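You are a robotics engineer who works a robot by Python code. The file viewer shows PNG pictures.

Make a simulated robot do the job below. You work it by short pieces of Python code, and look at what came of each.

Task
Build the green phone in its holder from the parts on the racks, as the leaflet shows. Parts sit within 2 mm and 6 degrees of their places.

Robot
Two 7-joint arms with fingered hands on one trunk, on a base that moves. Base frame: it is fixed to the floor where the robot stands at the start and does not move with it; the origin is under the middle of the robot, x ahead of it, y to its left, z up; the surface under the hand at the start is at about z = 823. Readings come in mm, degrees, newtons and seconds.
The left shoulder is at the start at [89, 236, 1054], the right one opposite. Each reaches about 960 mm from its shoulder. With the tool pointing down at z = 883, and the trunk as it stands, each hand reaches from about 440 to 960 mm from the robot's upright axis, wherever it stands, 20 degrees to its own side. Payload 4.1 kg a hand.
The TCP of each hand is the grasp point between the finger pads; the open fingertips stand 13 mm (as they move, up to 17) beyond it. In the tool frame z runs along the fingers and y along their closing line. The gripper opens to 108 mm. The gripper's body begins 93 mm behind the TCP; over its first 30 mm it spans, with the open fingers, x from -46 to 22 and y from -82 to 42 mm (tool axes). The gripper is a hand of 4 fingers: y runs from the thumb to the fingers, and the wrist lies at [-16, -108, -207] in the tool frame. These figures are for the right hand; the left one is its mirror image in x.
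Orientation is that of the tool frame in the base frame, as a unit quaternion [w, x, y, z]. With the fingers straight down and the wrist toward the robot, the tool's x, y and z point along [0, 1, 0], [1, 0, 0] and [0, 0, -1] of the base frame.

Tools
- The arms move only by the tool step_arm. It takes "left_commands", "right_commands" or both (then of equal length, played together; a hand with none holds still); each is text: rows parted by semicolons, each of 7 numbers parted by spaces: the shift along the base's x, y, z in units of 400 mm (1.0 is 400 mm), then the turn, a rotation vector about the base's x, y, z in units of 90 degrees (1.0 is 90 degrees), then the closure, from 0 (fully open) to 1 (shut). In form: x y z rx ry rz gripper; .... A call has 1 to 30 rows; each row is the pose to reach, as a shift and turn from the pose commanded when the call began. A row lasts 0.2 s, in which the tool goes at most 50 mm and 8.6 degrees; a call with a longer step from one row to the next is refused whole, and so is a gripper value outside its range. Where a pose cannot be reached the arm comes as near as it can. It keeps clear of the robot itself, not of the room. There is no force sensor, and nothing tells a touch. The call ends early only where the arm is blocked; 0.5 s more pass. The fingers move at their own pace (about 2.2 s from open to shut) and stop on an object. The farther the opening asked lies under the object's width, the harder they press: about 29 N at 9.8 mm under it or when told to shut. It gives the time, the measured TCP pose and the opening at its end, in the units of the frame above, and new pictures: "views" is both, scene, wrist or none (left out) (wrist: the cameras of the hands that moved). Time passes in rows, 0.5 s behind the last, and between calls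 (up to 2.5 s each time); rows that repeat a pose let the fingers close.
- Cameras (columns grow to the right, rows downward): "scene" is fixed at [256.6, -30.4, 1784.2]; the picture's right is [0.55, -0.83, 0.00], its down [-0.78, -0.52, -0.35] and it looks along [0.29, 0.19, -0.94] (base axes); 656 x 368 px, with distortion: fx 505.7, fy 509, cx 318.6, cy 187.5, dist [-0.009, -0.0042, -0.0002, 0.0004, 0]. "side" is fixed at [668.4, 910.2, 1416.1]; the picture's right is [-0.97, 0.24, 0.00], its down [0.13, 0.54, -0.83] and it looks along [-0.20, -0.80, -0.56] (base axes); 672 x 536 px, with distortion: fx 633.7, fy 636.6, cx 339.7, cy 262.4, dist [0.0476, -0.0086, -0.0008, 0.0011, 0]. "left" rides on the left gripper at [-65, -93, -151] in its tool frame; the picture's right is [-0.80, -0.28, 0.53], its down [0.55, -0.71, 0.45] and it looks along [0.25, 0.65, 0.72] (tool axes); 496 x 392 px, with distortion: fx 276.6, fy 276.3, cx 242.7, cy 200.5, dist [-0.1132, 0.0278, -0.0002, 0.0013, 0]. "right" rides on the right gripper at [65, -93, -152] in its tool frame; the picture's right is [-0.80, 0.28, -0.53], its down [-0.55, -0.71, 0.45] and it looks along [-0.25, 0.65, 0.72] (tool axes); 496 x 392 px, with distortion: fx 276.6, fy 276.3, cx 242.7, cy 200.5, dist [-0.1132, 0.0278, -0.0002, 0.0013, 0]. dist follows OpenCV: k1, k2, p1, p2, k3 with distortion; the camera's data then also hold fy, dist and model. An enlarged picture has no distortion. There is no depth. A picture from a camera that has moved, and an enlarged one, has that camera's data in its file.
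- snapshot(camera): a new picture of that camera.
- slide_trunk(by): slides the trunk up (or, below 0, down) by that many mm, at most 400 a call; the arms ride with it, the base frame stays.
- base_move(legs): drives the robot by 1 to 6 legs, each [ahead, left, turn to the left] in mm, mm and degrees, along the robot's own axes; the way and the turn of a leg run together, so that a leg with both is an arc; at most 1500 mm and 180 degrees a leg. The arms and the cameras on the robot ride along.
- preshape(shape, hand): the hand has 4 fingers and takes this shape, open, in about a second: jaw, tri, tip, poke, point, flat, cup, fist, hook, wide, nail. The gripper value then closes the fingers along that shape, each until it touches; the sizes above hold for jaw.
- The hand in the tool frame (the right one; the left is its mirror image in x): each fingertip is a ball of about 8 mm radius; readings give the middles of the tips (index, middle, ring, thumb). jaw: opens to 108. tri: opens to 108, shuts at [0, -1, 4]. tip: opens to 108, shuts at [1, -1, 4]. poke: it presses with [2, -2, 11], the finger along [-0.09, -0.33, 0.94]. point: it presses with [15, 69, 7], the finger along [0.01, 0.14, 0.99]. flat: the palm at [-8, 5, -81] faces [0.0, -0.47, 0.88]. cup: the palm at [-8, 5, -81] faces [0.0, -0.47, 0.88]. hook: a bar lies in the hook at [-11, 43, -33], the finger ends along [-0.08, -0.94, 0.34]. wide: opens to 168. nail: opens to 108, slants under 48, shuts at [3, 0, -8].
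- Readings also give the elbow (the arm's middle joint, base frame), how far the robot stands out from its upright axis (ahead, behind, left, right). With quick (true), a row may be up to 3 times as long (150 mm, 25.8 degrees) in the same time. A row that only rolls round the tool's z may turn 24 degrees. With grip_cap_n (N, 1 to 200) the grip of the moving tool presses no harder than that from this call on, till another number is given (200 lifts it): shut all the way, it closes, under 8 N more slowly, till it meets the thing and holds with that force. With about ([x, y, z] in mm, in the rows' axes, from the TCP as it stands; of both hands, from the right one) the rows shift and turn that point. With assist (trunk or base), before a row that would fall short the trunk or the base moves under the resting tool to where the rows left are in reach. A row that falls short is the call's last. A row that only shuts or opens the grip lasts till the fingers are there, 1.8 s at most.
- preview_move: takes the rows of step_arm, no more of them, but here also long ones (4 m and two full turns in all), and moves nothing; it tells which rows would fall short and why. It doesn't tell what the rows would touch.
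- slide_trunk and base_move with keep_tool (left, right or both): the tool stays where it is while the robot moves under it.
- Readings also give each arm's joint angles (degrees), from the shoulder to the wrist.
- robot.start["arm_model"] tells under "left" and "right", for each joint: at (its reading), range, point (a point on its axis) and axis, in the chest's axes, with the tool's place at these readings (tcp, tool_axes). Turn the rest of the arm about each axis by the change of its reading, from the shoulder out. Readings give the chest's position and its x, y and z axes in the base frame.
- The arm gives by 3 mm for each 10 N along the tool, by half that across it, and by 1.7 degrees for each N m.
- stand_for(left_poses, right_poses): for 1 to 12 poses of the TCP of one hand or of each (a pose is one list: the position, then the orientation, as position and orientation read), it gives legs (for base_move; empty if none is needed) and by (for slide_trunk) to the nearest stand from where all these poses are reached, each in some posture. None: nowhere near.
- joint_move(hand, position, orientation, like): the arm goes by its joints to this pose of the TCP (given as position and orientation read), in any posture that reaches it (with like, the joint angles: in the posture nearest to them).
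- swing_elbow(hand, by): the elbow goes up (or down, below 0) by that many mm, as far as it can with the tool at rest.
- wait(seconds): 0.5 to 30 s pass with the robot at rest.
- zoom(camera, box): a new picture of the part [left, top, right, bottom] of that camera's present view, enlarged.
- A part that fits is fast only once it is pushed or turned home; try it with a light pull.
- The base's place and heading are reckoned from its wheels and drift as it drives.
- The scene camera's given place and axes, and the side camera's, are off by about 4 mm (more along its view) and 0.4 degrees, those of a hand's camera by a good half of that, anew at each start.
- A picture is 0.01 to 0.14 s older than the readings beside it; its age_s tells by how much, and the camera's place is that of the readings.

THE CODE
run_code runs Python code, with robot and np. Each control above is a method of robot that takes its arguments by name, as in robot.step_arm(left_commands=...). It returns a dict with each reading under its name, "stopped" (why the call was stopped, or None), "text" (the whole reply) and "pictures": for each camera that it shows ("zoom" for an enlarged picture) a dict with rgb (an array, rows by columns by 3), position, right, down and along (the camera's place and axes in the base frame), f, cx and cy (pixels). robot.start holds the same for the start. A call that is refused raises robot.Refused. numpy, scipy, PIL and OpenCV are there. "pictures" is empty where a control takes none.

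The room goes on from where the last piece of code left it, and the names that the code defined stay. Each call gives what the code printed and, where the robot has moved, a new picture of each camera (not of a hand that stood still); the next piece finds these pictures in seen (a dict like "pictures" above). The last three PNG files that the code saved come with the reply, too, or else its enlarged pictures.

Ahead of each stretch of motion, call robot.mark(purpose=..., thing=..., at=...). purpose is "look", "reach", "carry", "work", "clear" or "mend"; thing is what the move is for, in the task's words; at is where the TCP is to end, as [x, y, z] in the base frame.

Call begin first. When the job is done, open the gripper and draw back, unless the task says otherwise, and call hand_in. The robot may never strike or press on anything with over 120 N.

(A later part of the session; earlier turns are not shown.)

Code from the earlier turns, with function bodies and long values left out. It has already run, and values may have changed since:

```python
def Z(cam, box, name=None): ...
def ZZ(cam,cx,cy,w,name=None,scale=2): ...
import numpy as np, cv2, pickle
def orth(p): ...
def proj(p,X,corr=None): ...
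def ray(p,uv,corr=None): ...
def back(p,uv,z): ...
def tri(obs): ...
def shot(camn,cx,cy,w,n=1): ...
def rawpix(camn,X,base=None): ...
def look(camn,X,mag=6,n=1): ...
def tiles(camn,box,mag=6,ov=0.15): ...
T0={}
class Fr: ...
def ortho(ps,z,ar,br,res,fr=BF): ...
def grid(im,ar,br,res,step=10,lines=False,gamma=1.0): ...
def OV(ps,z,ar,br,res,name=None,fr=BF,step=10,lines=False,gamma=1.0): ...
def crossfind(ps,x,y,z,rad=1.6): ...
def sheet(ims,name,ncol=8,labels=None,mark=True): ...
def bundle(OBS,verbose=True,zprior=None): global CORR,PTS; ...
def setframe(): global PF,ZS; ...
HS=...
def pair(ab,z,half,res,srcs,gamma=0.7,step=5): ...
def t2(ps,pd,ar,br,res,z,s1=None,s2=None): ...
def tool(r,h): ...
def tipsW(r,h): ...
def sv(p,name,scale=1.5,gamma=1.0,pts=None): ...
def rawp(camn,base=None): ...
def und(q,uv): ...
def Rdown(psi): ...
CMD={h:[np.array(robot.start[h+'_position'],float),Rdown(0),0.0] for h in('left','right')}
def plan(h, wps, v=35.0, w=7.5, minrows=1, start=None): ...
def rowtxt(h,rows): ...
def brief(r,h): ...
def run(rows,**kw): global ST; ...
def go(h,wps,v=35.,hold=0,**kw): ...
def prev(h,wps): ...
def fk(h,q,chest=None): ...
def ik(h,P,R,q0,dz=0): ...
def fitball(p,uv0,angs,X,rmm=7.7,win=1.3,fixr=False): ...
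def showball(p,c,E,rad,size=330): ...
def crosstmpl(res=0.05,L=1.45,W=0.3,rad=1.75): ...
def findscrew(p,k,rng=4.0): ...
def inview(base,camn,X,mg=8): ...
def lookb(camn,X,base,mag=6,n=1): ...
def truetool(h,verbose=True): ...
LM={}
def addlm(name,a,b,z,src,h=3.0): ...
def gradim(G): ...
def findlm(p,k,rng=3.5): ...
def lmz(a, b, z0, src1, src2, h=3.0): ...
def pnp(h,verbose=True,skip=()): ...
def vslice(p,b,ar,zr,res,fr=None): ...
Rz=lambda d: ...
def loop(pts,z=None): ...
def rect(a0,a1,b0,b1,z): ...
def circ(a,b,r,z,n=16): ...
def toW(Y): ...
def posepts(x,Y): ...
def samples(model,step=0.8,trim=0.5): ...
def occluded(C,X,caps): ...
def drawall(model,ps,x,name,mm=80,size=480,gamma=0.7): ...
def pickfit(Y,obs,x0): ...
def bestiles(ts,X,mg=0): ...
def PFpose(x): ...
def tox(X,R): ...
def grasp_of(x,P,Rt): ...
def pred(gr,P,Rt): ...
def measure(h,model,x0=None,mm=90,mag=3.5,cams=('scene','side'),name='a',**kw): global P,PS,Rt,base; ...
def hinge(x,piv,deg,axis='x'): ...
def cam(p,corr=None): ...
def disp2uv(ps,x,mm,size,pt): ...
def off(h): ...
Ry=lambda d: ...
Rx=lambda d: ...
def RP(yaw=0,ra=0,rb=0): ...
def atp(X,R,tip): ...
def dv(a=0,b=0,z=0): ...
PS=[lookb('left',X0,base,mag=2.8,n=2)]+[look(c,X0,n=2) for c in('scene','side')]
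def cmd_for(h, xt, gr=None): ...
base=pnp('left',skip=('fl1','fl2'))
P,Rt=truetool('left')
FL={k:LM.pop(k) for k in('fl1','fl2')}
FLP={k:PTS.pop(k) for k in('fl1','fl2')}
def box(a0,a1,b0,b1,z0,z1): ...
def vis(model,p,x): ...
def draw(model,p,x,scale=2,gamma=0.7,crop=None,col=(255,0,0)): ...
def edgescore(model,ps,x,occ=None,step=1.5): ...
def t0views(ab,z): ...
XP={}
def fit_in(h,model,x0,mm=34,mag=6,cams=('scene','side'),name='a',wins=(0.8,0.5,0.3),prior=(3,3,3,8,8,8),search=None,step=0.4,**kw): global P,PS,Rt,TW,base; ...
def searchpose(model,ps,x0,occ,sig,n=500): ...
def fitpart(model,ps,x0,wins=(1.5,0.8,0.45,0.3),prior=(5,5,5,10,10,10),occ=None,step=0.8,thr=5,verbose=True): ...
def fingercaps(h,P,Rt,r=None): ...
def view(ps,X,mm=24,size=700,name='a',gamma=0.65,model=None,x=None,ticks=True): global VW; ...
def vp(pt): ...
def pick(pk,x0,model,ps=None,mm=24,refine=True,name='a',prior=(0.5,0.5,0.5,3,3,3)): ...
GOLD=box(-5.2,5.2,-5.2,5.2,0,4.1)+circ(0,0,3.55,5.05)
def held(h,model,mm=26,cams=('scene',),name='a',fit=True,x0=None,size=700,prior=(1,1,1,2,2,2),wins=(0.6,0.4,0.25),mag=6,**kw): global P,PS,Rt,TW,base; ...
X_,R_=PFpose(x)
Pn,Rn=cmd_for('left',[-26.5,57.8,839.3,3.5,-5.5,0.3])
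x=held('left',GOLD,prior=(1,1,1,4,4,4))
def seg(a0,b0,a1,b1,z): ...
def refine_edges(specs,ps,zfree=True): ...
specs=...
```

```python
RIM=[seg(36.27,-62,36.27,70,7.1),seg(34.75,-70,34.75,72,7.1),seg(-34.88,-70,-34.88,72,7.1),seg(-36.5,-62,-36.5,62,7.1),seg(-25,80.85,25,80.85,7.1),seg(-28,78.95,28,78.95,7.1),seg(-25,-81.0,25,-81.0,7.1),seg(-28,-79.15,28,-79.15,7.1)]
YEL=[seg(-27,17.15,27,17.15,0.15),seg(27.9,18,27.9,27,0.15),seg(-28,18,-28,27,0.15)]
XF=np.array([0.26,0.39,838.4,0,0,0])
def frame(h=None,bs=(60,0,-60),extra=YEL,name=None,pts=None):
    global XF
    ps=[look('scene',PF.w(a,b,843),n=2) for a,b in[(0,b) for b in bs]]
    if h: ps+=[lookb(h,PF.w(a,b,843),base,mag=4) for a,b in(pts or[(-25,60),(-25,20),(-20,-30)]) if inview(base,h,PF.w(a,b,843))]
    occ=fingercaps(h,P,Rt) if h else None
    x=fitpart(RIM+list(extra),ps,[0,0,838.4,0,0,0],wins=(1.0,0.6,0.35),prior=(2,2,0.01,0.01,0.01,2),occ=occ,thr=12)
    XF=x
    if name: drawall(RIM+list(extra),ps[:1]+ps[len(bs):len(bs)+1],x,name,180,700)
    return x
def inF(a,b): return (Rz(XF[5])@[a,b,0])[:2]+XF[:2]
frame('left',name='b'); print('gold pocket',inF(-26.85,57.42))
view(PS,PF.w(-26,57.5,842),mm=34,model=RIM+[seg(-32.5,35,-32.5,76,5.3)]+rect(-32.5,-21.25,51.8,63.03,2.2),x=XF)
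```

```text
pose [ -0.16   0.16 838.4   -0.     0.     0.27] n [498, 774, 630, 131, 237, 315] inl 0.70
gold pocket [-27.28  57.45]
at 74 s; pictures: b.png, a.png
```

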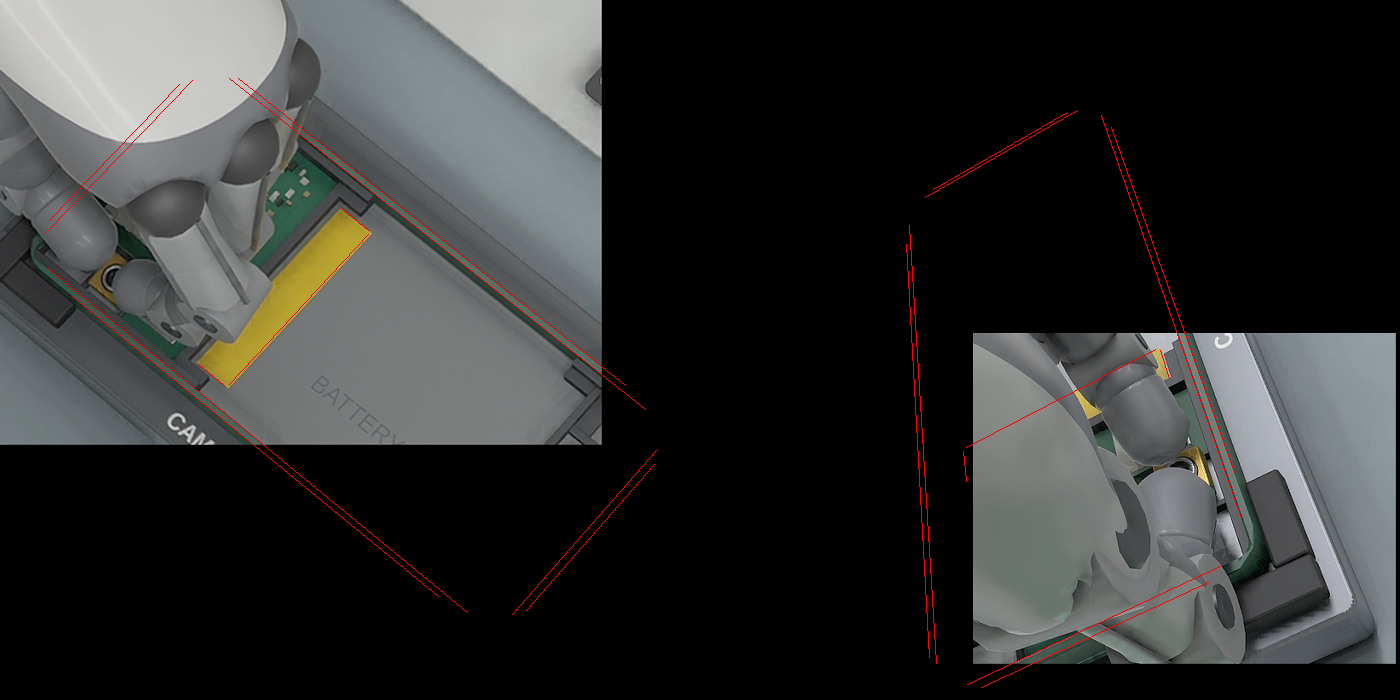

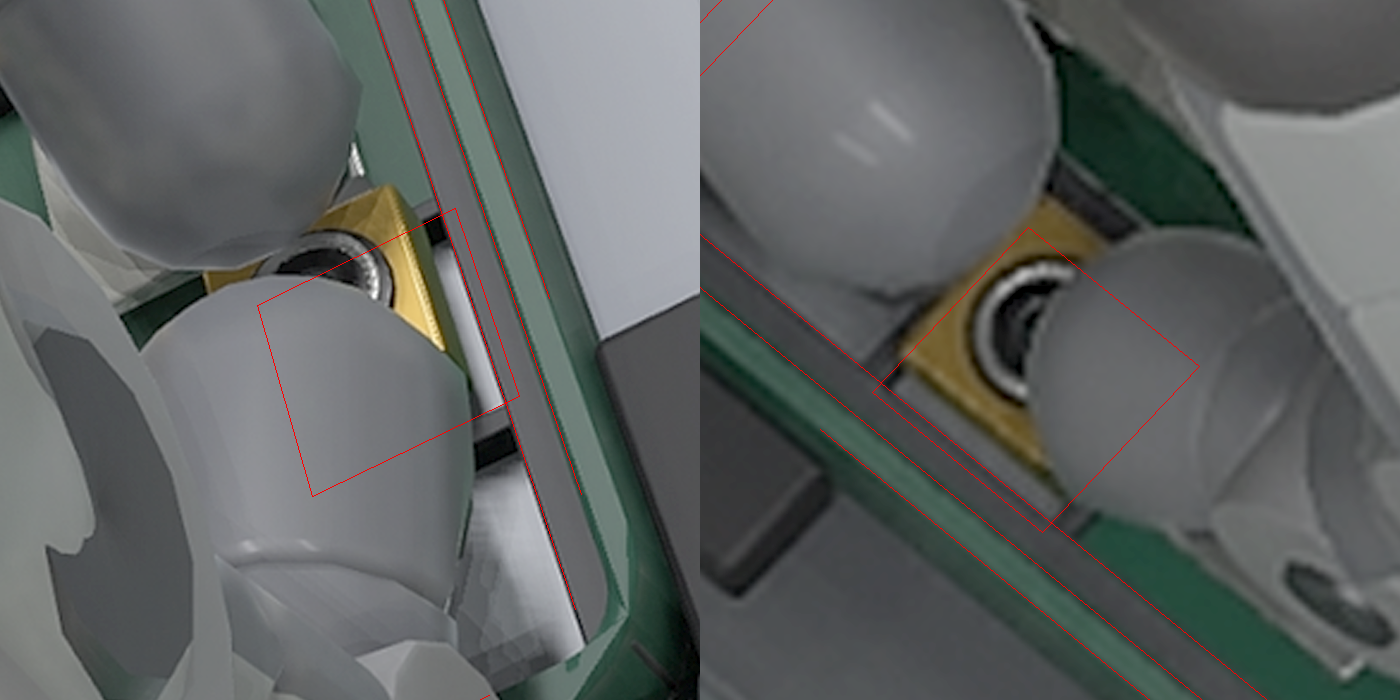

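```python
GR=grasp_of(x,P,Rt); P0=CMD['left'][0]
r=go('left',[(P0+dv(-1.3,0.3,0),None,None),(None,None,None),(P0+dv(-1.3,0.3,-1.8),None,None,0.9)],hold=0)
x=held('left',GOLD,prior=(1,1,1,4,4,4))
frame('left'); print('gold pocket',inF(-26.85,57.42))
```

```text
left t 75.1 stop None P [494.5 259.4 844.8] PF [-23.49  56.8 ] dP [-0.52 -1.64  2.64] dR [0.14 0.01 0.08] open 2.5 g 1.000 tips [-3.4, 9.5, -7.0] [-2.0, -11.0, -9.0]
pnp ['S10', 'S2', 'S4', 'S9', 'tx1', 'tx2', 'tx3', 'ls2', 'ls3', 'ls6', 'H1', 'po4', 'po5'] res 0.23 corr [-0.06  0.08 -0.01] [ 1.32 -1.15 -0.06]
true TCP PF [-25.03  58.24] z 843.58 minus cmd (a,b,z) [-1.86 -0.24] 1.42 dR [ 0.1  -0.01  0.1 ]
pred [-27.37  57.33 840.29   2.63  -1.34   0.73]
pose [-26.95  57.19 840.48   1.89  -7.43   0.58] n [65, 60] inl 0.94
tips [-27.1   49.24] 851.7 [-26.05  69.85] 852.0
pose [ -0.41   0.08 838.4   -0.     0.     0.06] n [501, 775, 632, 130, 236, 312] inl 0.74
gold pocket [-27.31  57.47]
at 75 s; pictures: scene, side, a.png
```

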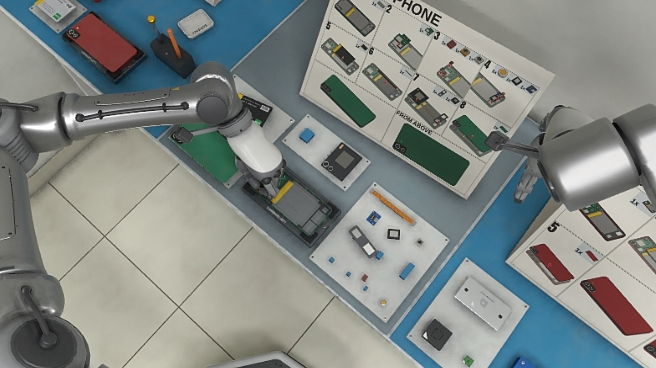

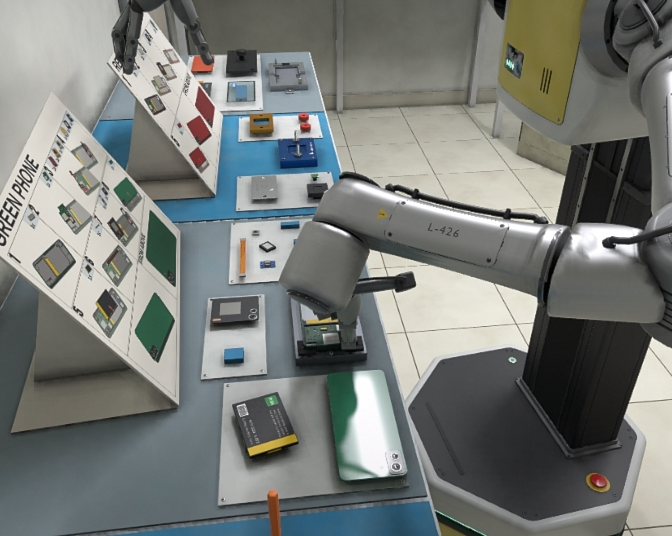

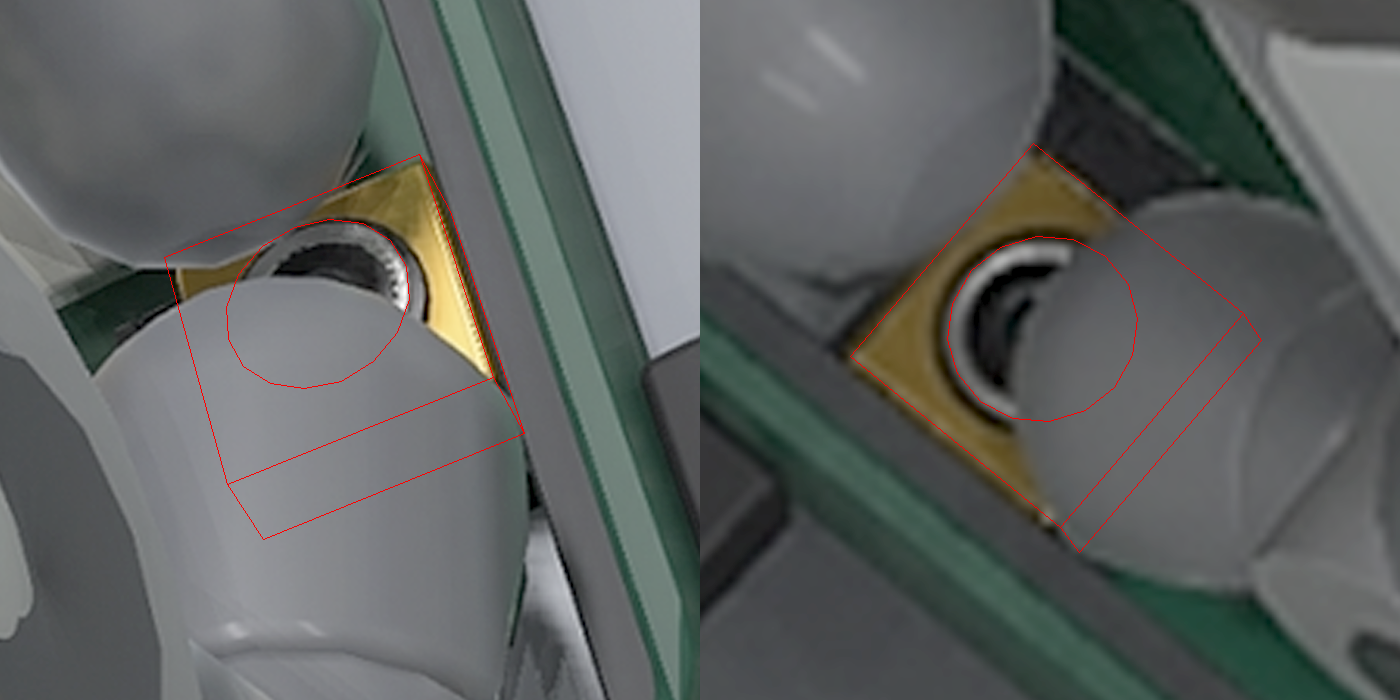

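```python
GR=grasp_of(x,P,Rt); P0=CMD['left'][0]
r=go('left',[(P0+dv(-0.6,0.15,0),None,None),(P0+dv(-0.6,0.15,-1.6),None,None,0.8)],hold=0)
x=held('left',GOLD,prior=(1,1,1,4,4,4))
frame('left'); print('gold pocket',inF(-26.85,57.42))
```

```text
left t 76.1 stop None P [494.4 259.1 844.4] PF [-23.55  56.49] dP [-0.05 -2.16  3.84] dR [ 0.35 -0.12 -0.05] open 2.9 g 1.000 tips [-3.4, 9.5, -7.0] [-2.0, -11.0, -9.0]
pnp ['S10', 'S2', 'S4', 'S9', 'tx1', 'tx2', 'tx3', 'ls2', 'ls3', 'ls6', 'H1', 'po4', 'po5'] res 0.23 corr [ 0.07  0.16 -0.06] [ 1.38 -2.14  0.05]
true TCP PF [-25.1  58. ] z 843.17 minus cmd (a,b,z) [-1.33 -0.63] 2.61 dR [ 0.23 -0.12  0.1 ]
pred [-27.01  56.95 840.07   2.03  -7.52   0.56]
pose [-26.96  56.81 840.35   1.33  -8.05   0.68] n [65, 59] inl 0.94
tips [-27.18  48.97] 851.2 [-26.13  69.59] 851.6
pose [ -0.45   0.02 838.4   -0.     0.     0.06] n [499, 773, 631, 129, 235, 311] inl 0.72
gold pocket [-27.36  57.41]
at 76 s; pictures: scene, side, a.png
```

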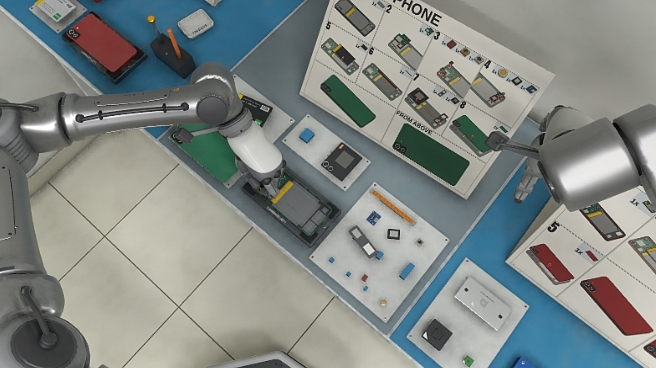

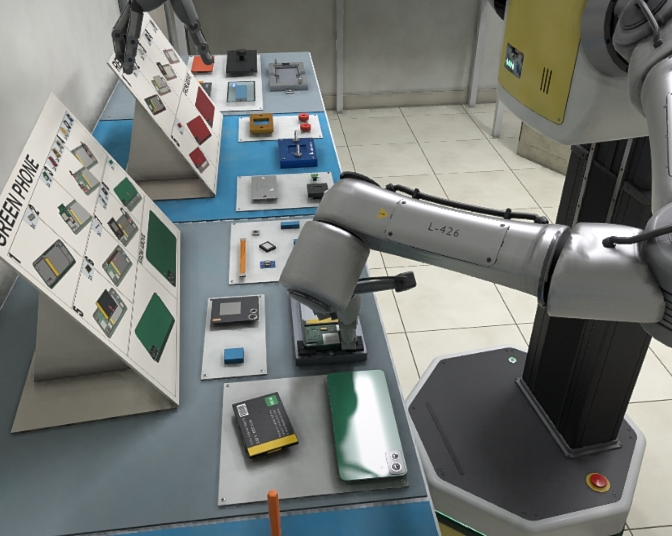

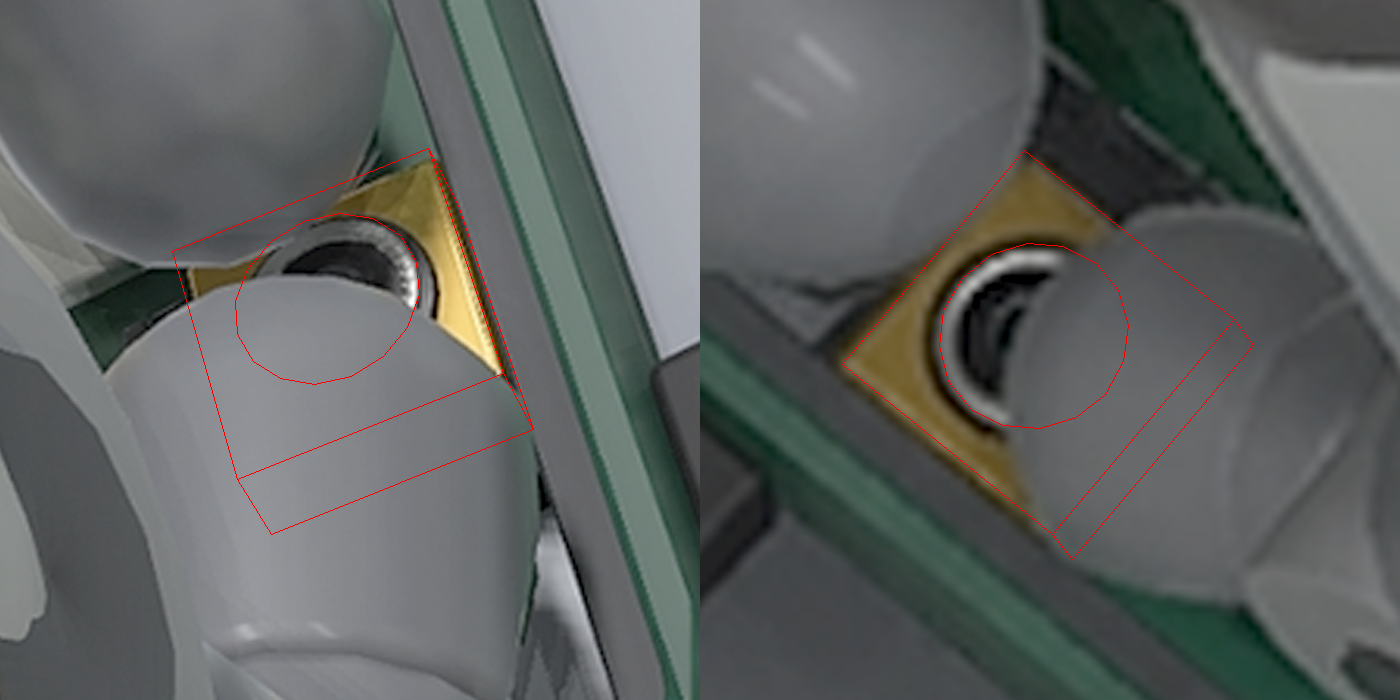

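```python
P0=CMD['left'][0]
robot.mark(purpose='clear',thing='gold camera',at=[float(v) for v in P0+dv(0,0,10)])
r=go('left',[(P0+dv(0.2,0,1.6),None,None),(None,None,0.93),(P0+dv(0.2,0,4),None,0.92),(P0+dv(0.6,0,9),None,0.90)],hold=0)
x=held('left',GOLD,x0=[-27.3,57.4,838.5,0,0,0],prior=(1,1,1,6,6,4),cams=('scene','side'),size=480)
frame('left'); print('gold pocket',inF(-26.85,57.42))
```

```text
left t 77.6 stop None P [494.  260.5 853.1] PF [-24.12  57.82] dP [-1.04 -0.68  3.54] dR [ 0.13 -0.1   0.08] open 10.4 g 0.900 tips [-2.3, 13.5, -7.0] [-0.9, -13.5, -7.7]
pnp ['S2', 'S4', 'S9', 'tx1', 'tx2', 'tx3', 'ls2', 'ls3', 'ls6', 'po4'] res 0.19 corr [ 0.18  0.07 -0.03] [ 2.66 -1.24  1.88]
true TCP PF [-25.3   58.73] z 850.38 minus cmd (a,b,z) [-2.13  0.09] 0.82 dR [ 0.13 -0.09  0.12]
pred [-27.3  57.4 838.5   0.    0.    0. ]
pose [-26.88  57.38 838.45  -0.69  -4.51  -0.11] n [73, 98, 0] inl 0.84
tips [-26.17  45.75] 858.6 [-25.5   72.74] 857.1
pose [ -0.43   0.12 838.4   -0.     0.     0.06] n [506, 776, 632, 133, 244, 309] inl 0.82
gold pocket [-27.34  57.51]
at 78 s; pictures: scene, left, side, a.png
```

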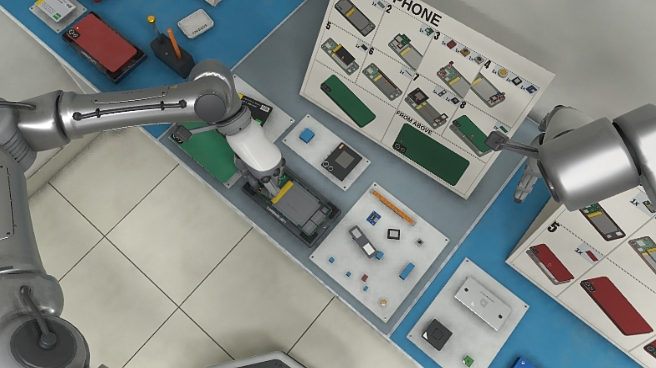

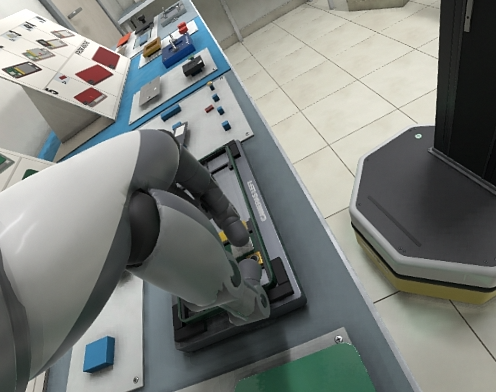

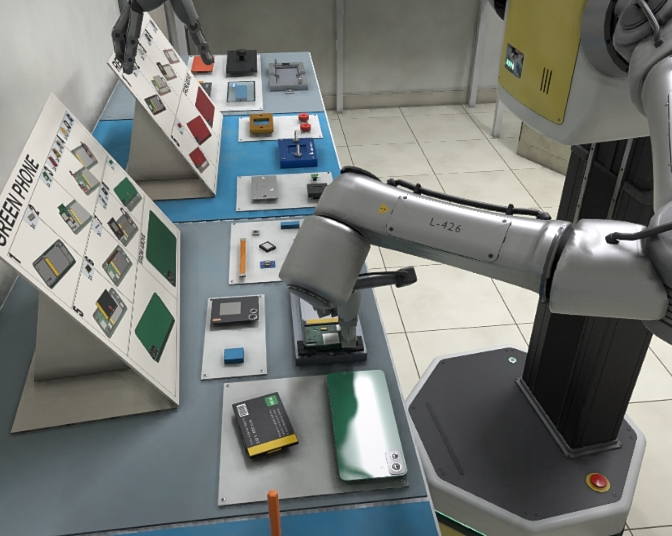

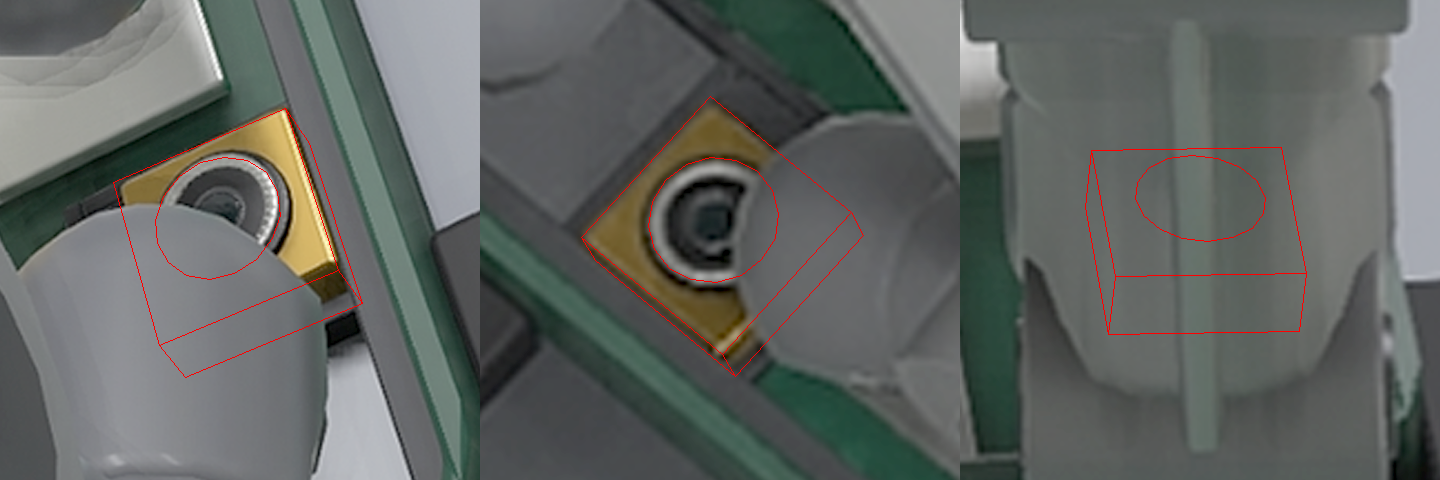

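```python
SILV=box(-6.4,6.4,-6.4,6.4,0,4.05)+circ(0,0,4.45,5.0)
def nailpose(xp,yaw,tilt=-2.0,z=0.7,xoff=2.7):
    # TCP pose for a nail pinch on a part at xp; yaw = direction of the index from the part's middle
    R=Rz(PF.ang+yaw)@Ry(tilt)@Rdown(0)
    return PF.w(xp[0],xp[1],xp[2]+z)+R@np.array([xoff,-0.7,0]),R
Tg,Rg=nailpose([98.57,-248.81,824.8],-94.9)
robot.mark(purpose='reach',thing='silver camera',at=[float(v) for v in Tg])
o=dv(-2.0,-0.3,0.8); P0=CMD['left'][0]
r=go('left',[(P0+dv(4,-8,20),None,0.88,14),(Tg-o+dv(-20,45,48),Rg,0.87,36),(Tg-o+dv(-3,6,22),None,None,24),(Tg-o+dv(0,0,9),None,None,8)],hold=1)
GR=grasp_of(XP['silv'],P,Rt)
x=held('left',SILV,x0=XP['silv']+[0,0,0.25,0,0,0],prior=(1,1,1,1,1,1),mm=40)
print('TCP error',(P-Tg)@Rz(PF.ang))
ps=[look(c,PF.w(-27,57.5,842),n=3) for c in('scene','side')]
xg=fitpart(GOLD,ps,[-27.2,57.4,838.5,0,0,0],wins=(0.6,0.4,0.25),prior=(1,1,1,4,4,4),step=0.4); view(ps,PF.w(-27,57.5,842),mm=30,name='b',model=GOLD,x=xg)
```

```text
left t 81.8 stop None P [582.3 -59.  835.4] PF [ 103.91 -247.93] dP [0.6  0.04 1.72] dR [ 0.15 -0.11  0.35] open 12.9 g 0.870 tips [-2.4, 15.2, -7.2] [-0.6, -15.2, -8.7]
pnp ['ls1', 'ls2', 'ls3', 'ls4', 'ls6', 'po2', 'sp1', 'sp2', 'sp3', 'sp4', 'pc1'] res 0.15 corr [-0.09 -0.05  0.05] [-0.84 -0.77  2.2 ]
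true TCP PF [ 102.79 -248.33] z 834.35 minus cmd (a,b,z) [-0.53 -0.29] 0.67 dR [0.01 0.05 0.2 ]
pred [  98.57 -248.81  824.75    0.     -0.01   -4.9 ]
pose [  98.38 -248.52  825.04    0.58    0.17   -4.4 ] n [143, 162] inl 0.82
tips [  99.18 -263.02] 842.1 [ 103.47 -232.84] 842.5
TCP error [1.47 0.01 8.87]
pose [-26.93  57.6  838.67   2.5   -5.31  -0.11] n [167, 146] inl 0.84
at 82 s; pictures: scene, left, side, a.png, b.png
```

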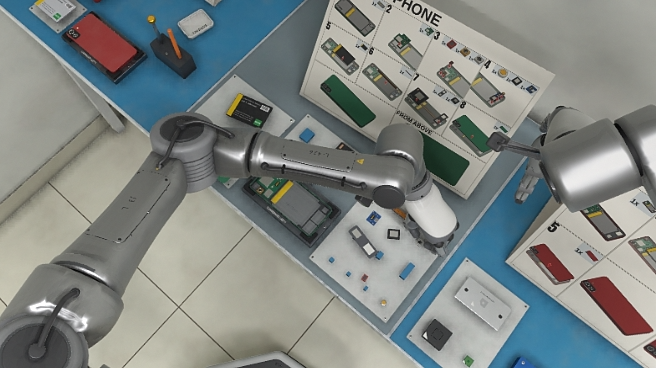

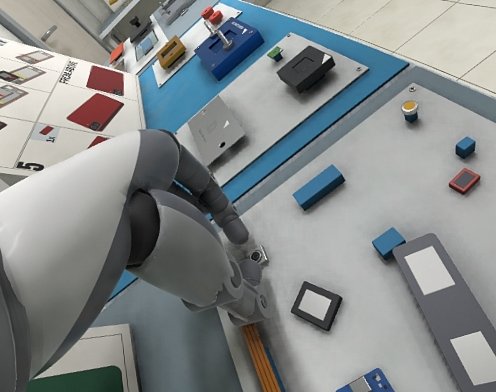

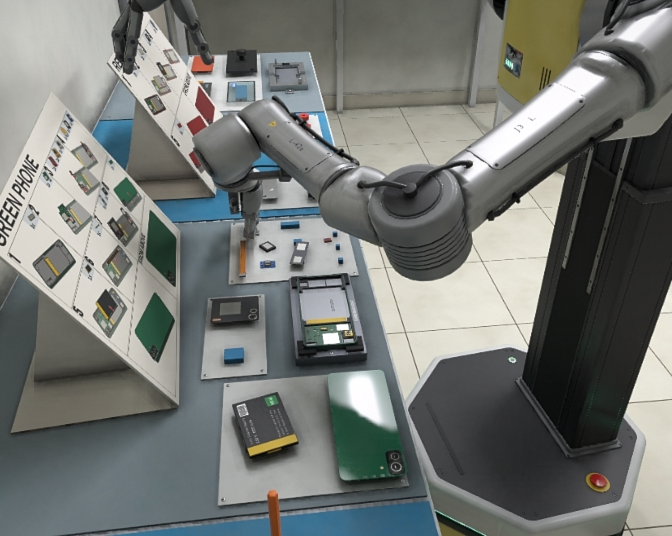

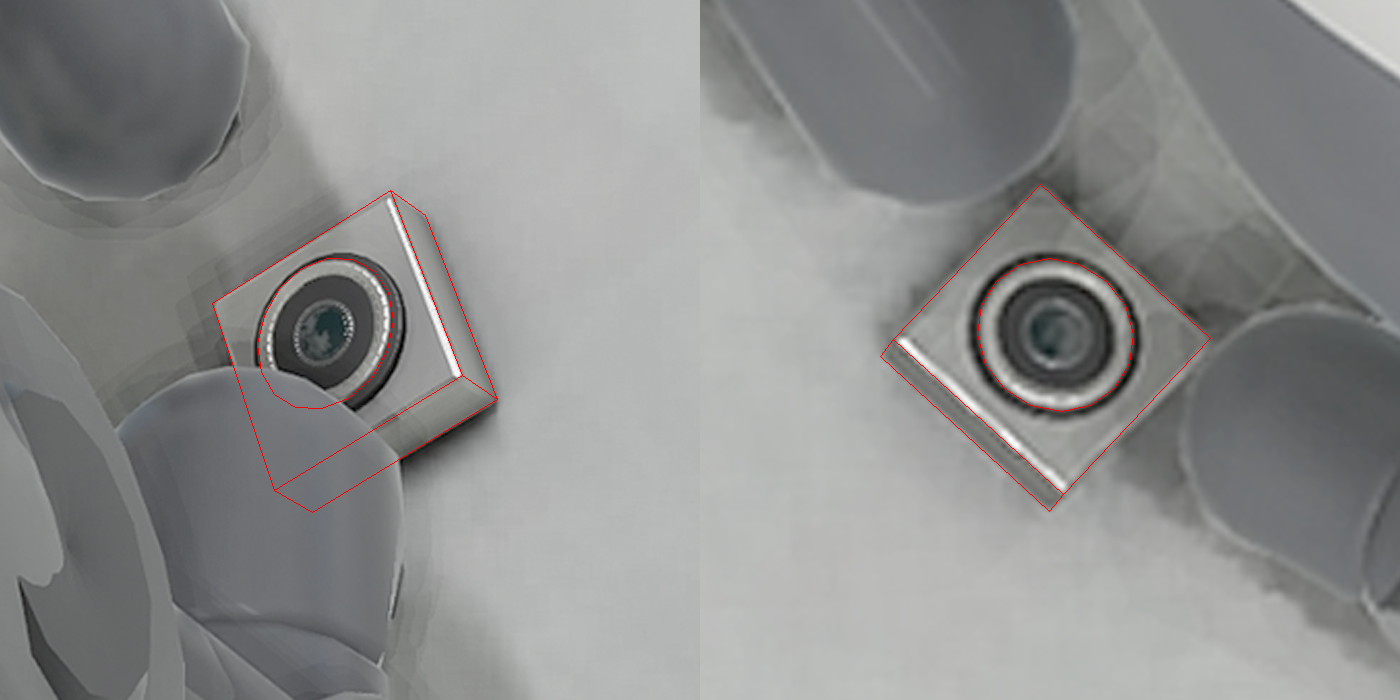

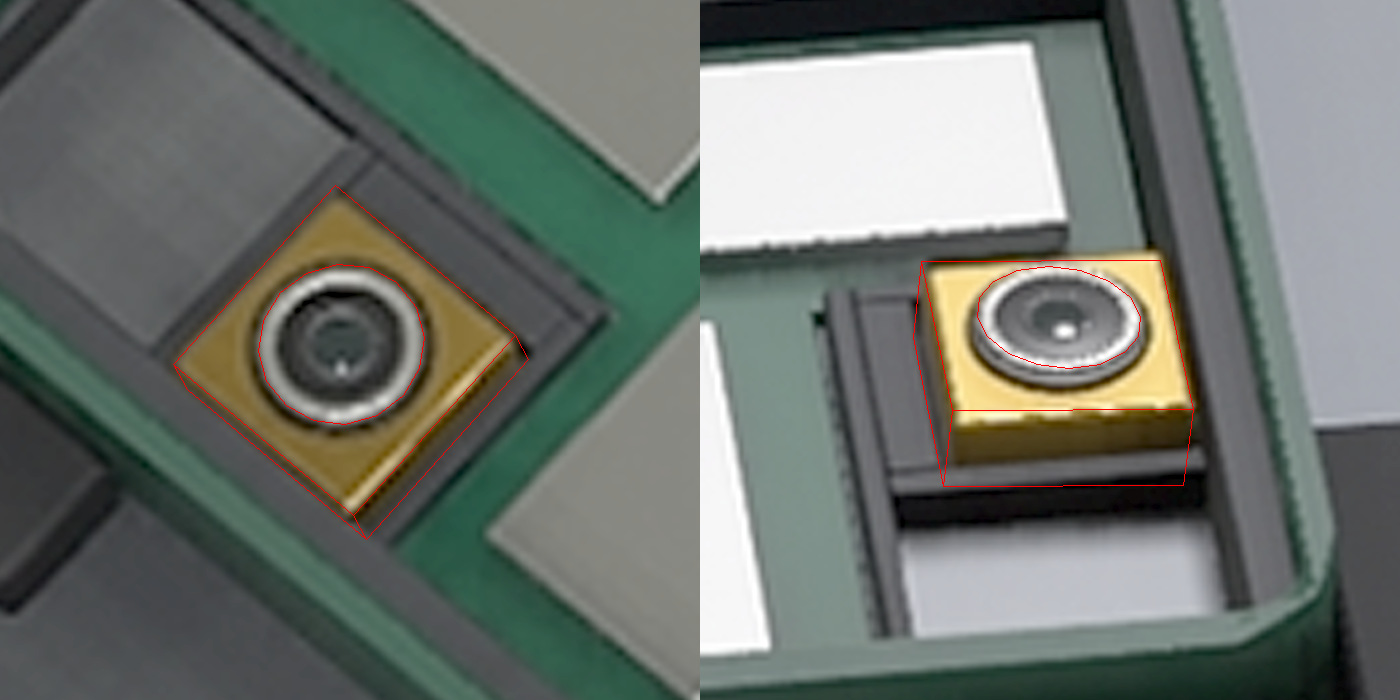

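```python
P0=CMD['left'][0]; Pg=P0-(P-Tg)+dv(-0.2,0,-1.8)
r=go('left',[(Pg+dv(0,0,4.5),None,None,3.5),(Pg,None,None,2.3),(None,None,None),(None,None,1.0)],hold=1,grip_cap_n=5)
x=held('left',SILV,x0=[98.5,-248.6,824.9,0,0,-4.5],prior=(1.5,1.5,0.5,2,2,5),wins=(1.2,0.7,0.4,0.25),mm=30); GR=grasp_of(x,P,Rt)
print('TCP error',(P-Tg)@Rz(PF.ang))
```

```text
left t 83.7 stop None P [580.3 -59.8 826.4] PF [ 102.03 -248.97] dP [ 0.26 -0.96  3.4 ] dR [ 0.03 -0.1   0.23] open 9.0 g 1.000 tips [-2.9, 11.5, -7.3] [-2.6, -12.2, -9.3]
pnp ['ls1', 'ls2', 'ls3', 'ls6', 'po2', 'sp1', 'sp2', 'sp3', 'sp4', 'pc1'] res 0.12 corr [0.02 0.06 0.11] [-0.76 -1.14  0.61]
true TCP PF [ 100.98 -248.34] z 825.13 minus cmd (a,b,z) [-0.67 -0.28] 2.13 dR [-0.11  0.04  0.17]
pred [  98.5 -248.6  824.9    0.     0.    -4.5]
pose [  98.35 -248.96  824.72    0.87   -0.05   -5.08] n [97, 104] inl 0.83
tips [  97.17 -259.29] 832.9 [  99.42 -235.64] 834.0
TCP error [-0.34  0.   -0.34]
at 84 s; pictures: scene, left, side, a.png
```

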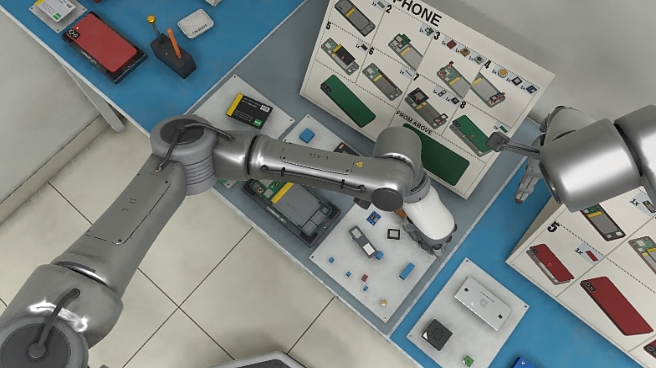

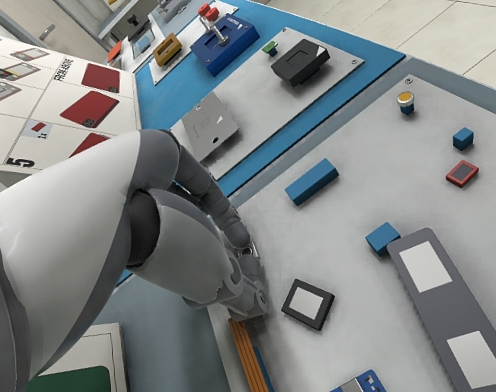

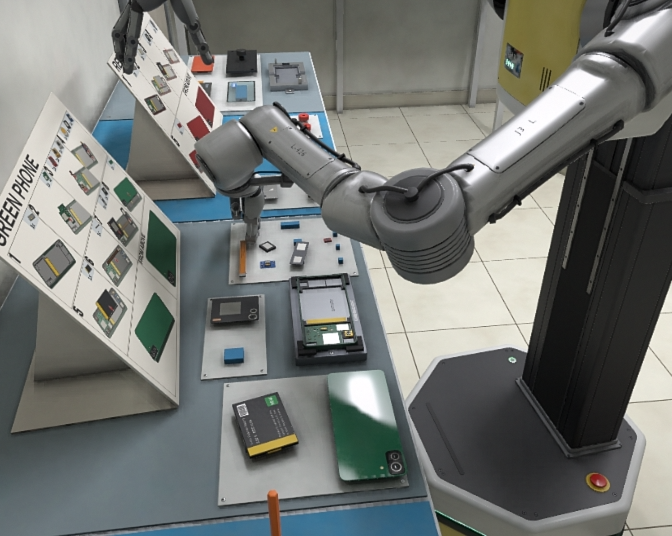

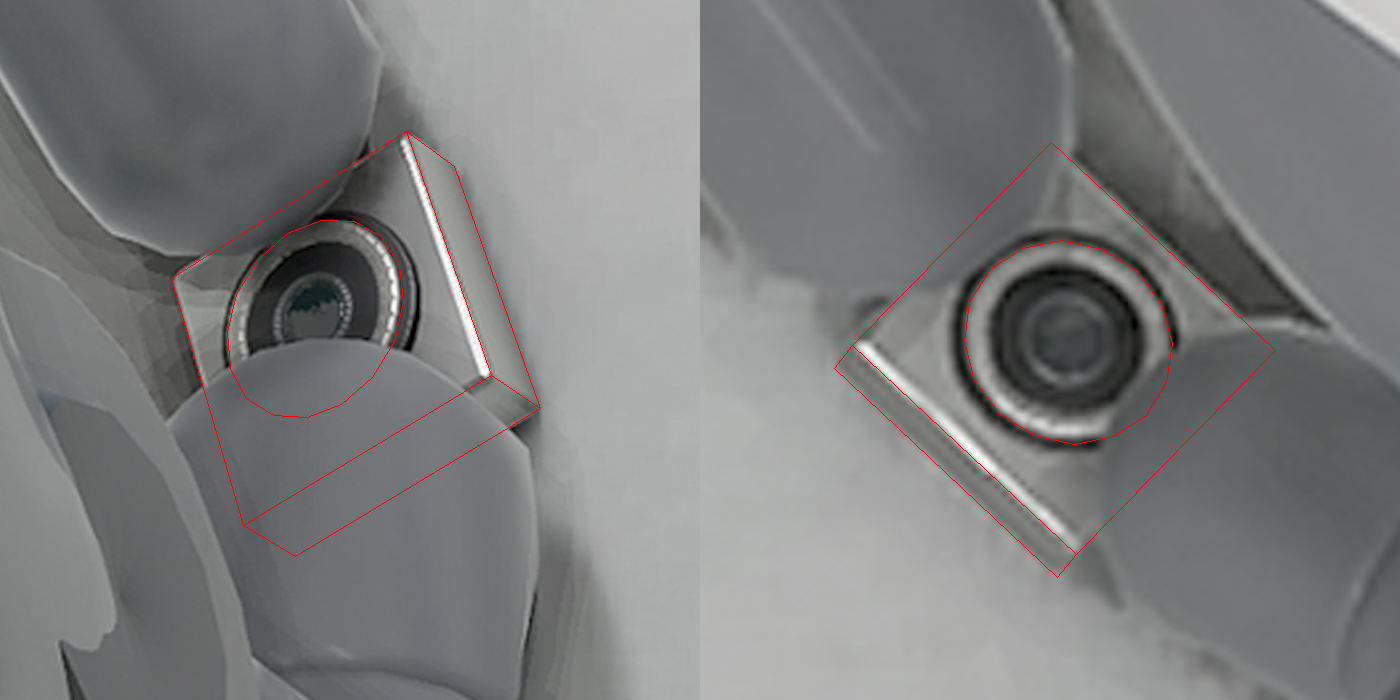

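```python
TGs=inF(-25.65,71.2); print(TGs)
robot.mark(purpose='carry',thing='silver camera',at=[float(v) for v in PF.w(TGs[0]+2.7,TGs[1]+0.7,847)])
Pn,Rn=cmd_for('left',[*TGs,850.5,0,0,0]); Pn=Pn+dv(1.4,0,1.4); P0=CMD['left'][0]
r=go('left',[(P0+dv(0,0,16),None,None,8),(P0+dv(-6,14,40),None,None,16)])
if r['left_opening']>2:
    r=go('left',[(Pn+dv(10,-30,20),Rn,None,40),(Pn+dv(1,-5,8),None,None,15),(Pn,None,None,5)],hold=0)
x=held('left',SILV,fit=False,mm=30)
```

```text
[-26.15  71.29]
left t 84.9 stop None P [575.6 -44.6 864.7] PF [  95.44 -234.49] dP [-0.26 -0.4   1.7 ] dR [ 0.02 -0.21  0.12] open 6.8 g 1.000 tips [-2.8, 11.4, -7.0] [-2.5, -10.9, -8.5]
left t 88.5 stop None P [499.4 273.9 850.8] PF [-20.46  71.8 ] dP [ 0.96 -0.76  0.63] dR [ 0.11 -0.12 -0.02] open 5.5 g 1.000 tips [-2.4, 10.7, -6.9] [-1.6, -10.9, -8.4]
pnp ['S10', 'S2', 'S4', 'S9', 'tx1', 'tx2', 'tx3', 'ls1', 'ls2', 'ls3', 'ls6', 'po2', 'po4', 'po5'] res 0.16 corr [0.13 0.18 0.02] [ 0.8  -2.58  0.65]
true TCP PF [-23.69  72.38] z 850.26 minus cmd (a,b,z) [-2.17 -0.05] 0.09 dR [ 0.1  -0.02  0.02]
pred [-26.25  71.53 849.85   0.22  -0.03  -0.16]
tips [-26.05  62.01] 857.7 [-25.32  83.66] 858.1
at 89 s; pictures: scene, left, side, a.png
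```

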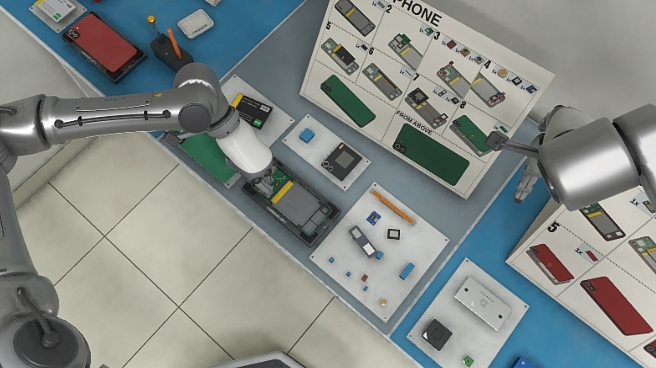

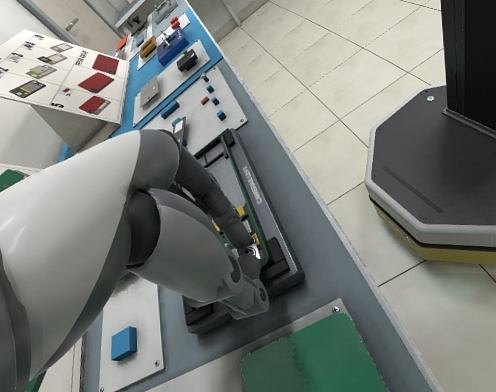

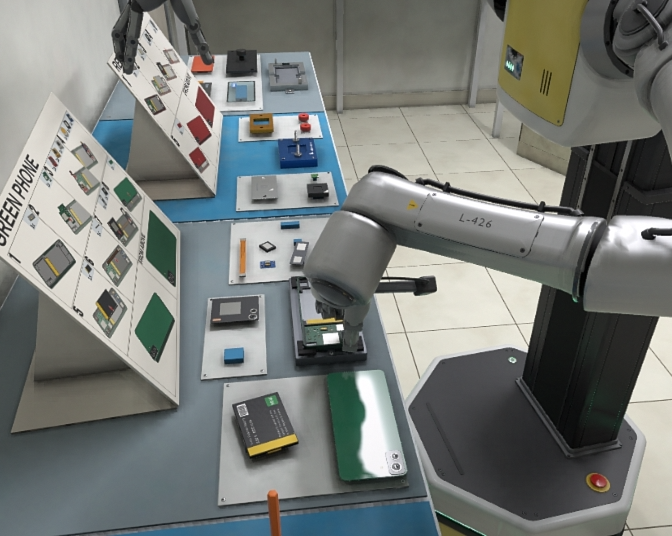

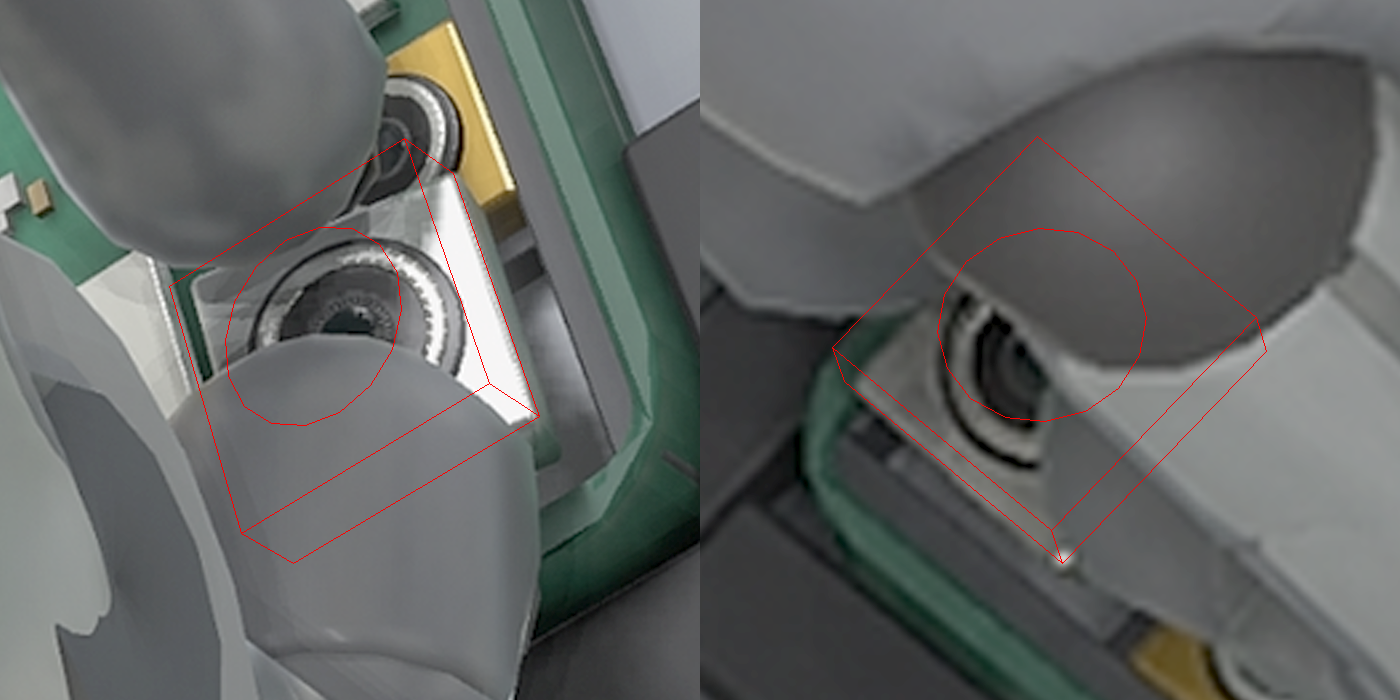

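```python
x=pick([((-6.3,-6.3,4.05),(455,172)),((-6.3,6.3,4.05),(532,420)),((6.3,-6.3,4.05),(189,277)),((-6.3,6.3,0),(562,455)),((0,0,5.0),(349,332)),((-6.3,6.3,4.05),(852,388)),((-6.3,-6.3,4.05),(1062,565)),((0,0,5.0),(1040,368))],x-[0,0,3,0,10,0],SILV,mm=30)
X_,R_=PFpose(x); print('TCP in part',(P-X_)@R_,'part rel TCP',(X_-P)@Rz(PF.ang)); GR=grasp_of(x,P,Rt)
frame('left'); print(inF(-25.65,71.2))
```

```text
picked [-25.46  71.12 847.58  -1.01 -16.19  -1.33] res 0.37
pose [-25.55  70.96 847.62  -0.87 -13.91  -1.78] n [81, 36] inl 0.91
TCP in part [2.4  1.44 2.14] part rel TCP [-1.86 -1.41 -2.63]
pose [ -0.43   0.14 838.4   -0.     0.     0.05] n [550, 792, 632, 127, 262, 345] inl 0.81
[-26.14  71.32]
at 89 s; pictures: a.png
```

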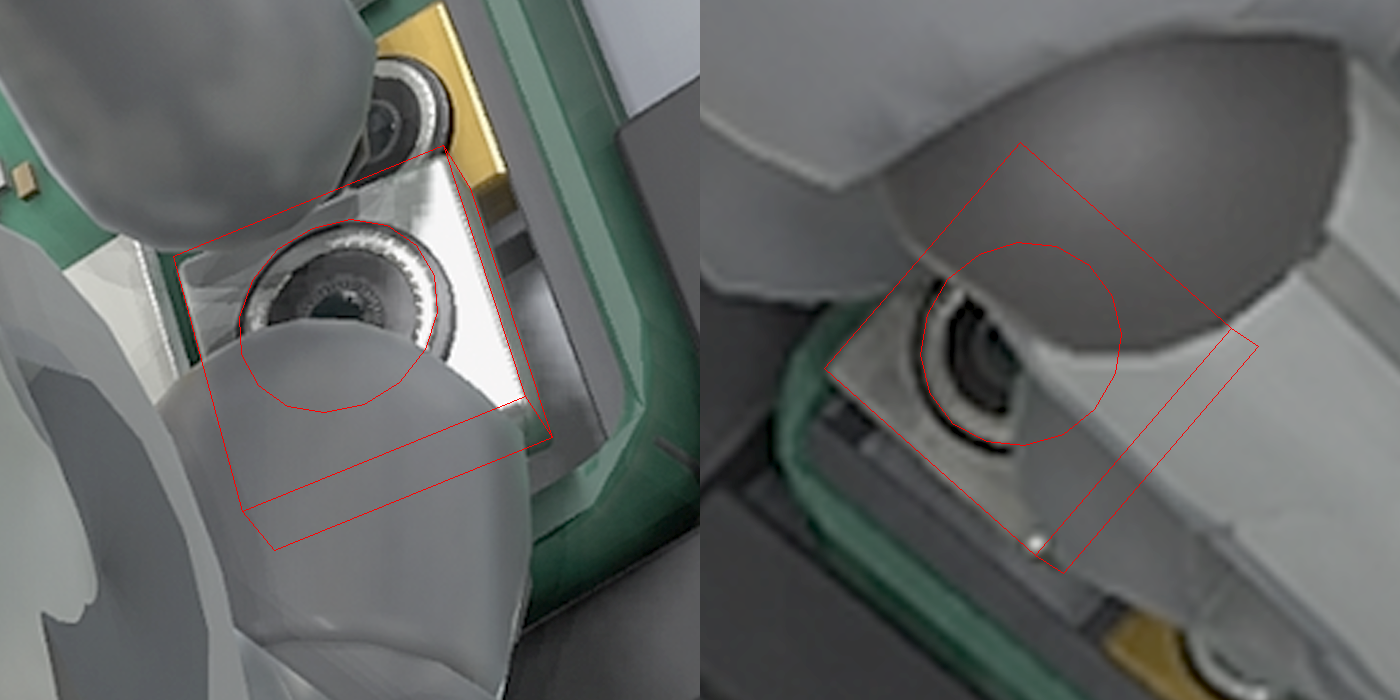

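```python
x[4]=-15; GR=grasp_of(x,P,Rt)
Pn,Rn=cmd_for('left',[-26.14,71.3,844.2,0,0,0])
r=go('left',[(Pn+dv(0,0,2),Rn,None),(Pn,None,None,1.1)],hold=0)
x=held('left',SILV,mm=30,prior=(1,1,1,3,3,3))
frame('left'); print(inF(-25.65,71.2))
```

```text
left t 90.0 stop None P [497.4 274.4 848. ] PF [-22.51  72.04] dP [-1.07 -0.62  1.79] dR [-0.03  0.01 -0.03] open 5.5 g 1.000 tips [-2.4, 10.7, -6.9] [-1.6, -10.9, -8.4]
pnp ['S10', 'S2', 'S3', 'S4', 'S8', 'S9', 'tx1', 'tx2', 'tx3', 'ls1', 'ls2', 'ls3', 'ls6', 'po4', 'sp1', 'sp4', 'po5'] res 0.19 corr [0.11 0.06 0.06] [ 1.64 -2.74  1.26]
true TCP PF [-23.72  72.22] z 846.63 minus cmd (a,b,z) [-2.2  -0.58] 0.43 dR [-0.06  0.11 -0.09]
pred [-26.17  70.77 844.55  -0.17   0.11  -0.08]
pose [-26.2   70.73 844.51  -0.65   1.13  -0.16] n [78, 100] inl 0.87
tips [-23.77  61.69] 854.2 [-23.57  83.35] 854.9
pose [ -0.44   0.11 838.39  -0.     0.     0.06] n [542, 816, 632, 127, 260, 341] inl 0.74
[-26.17  71.29]
at 90 s; pictures: scene, left, side, a.png
```

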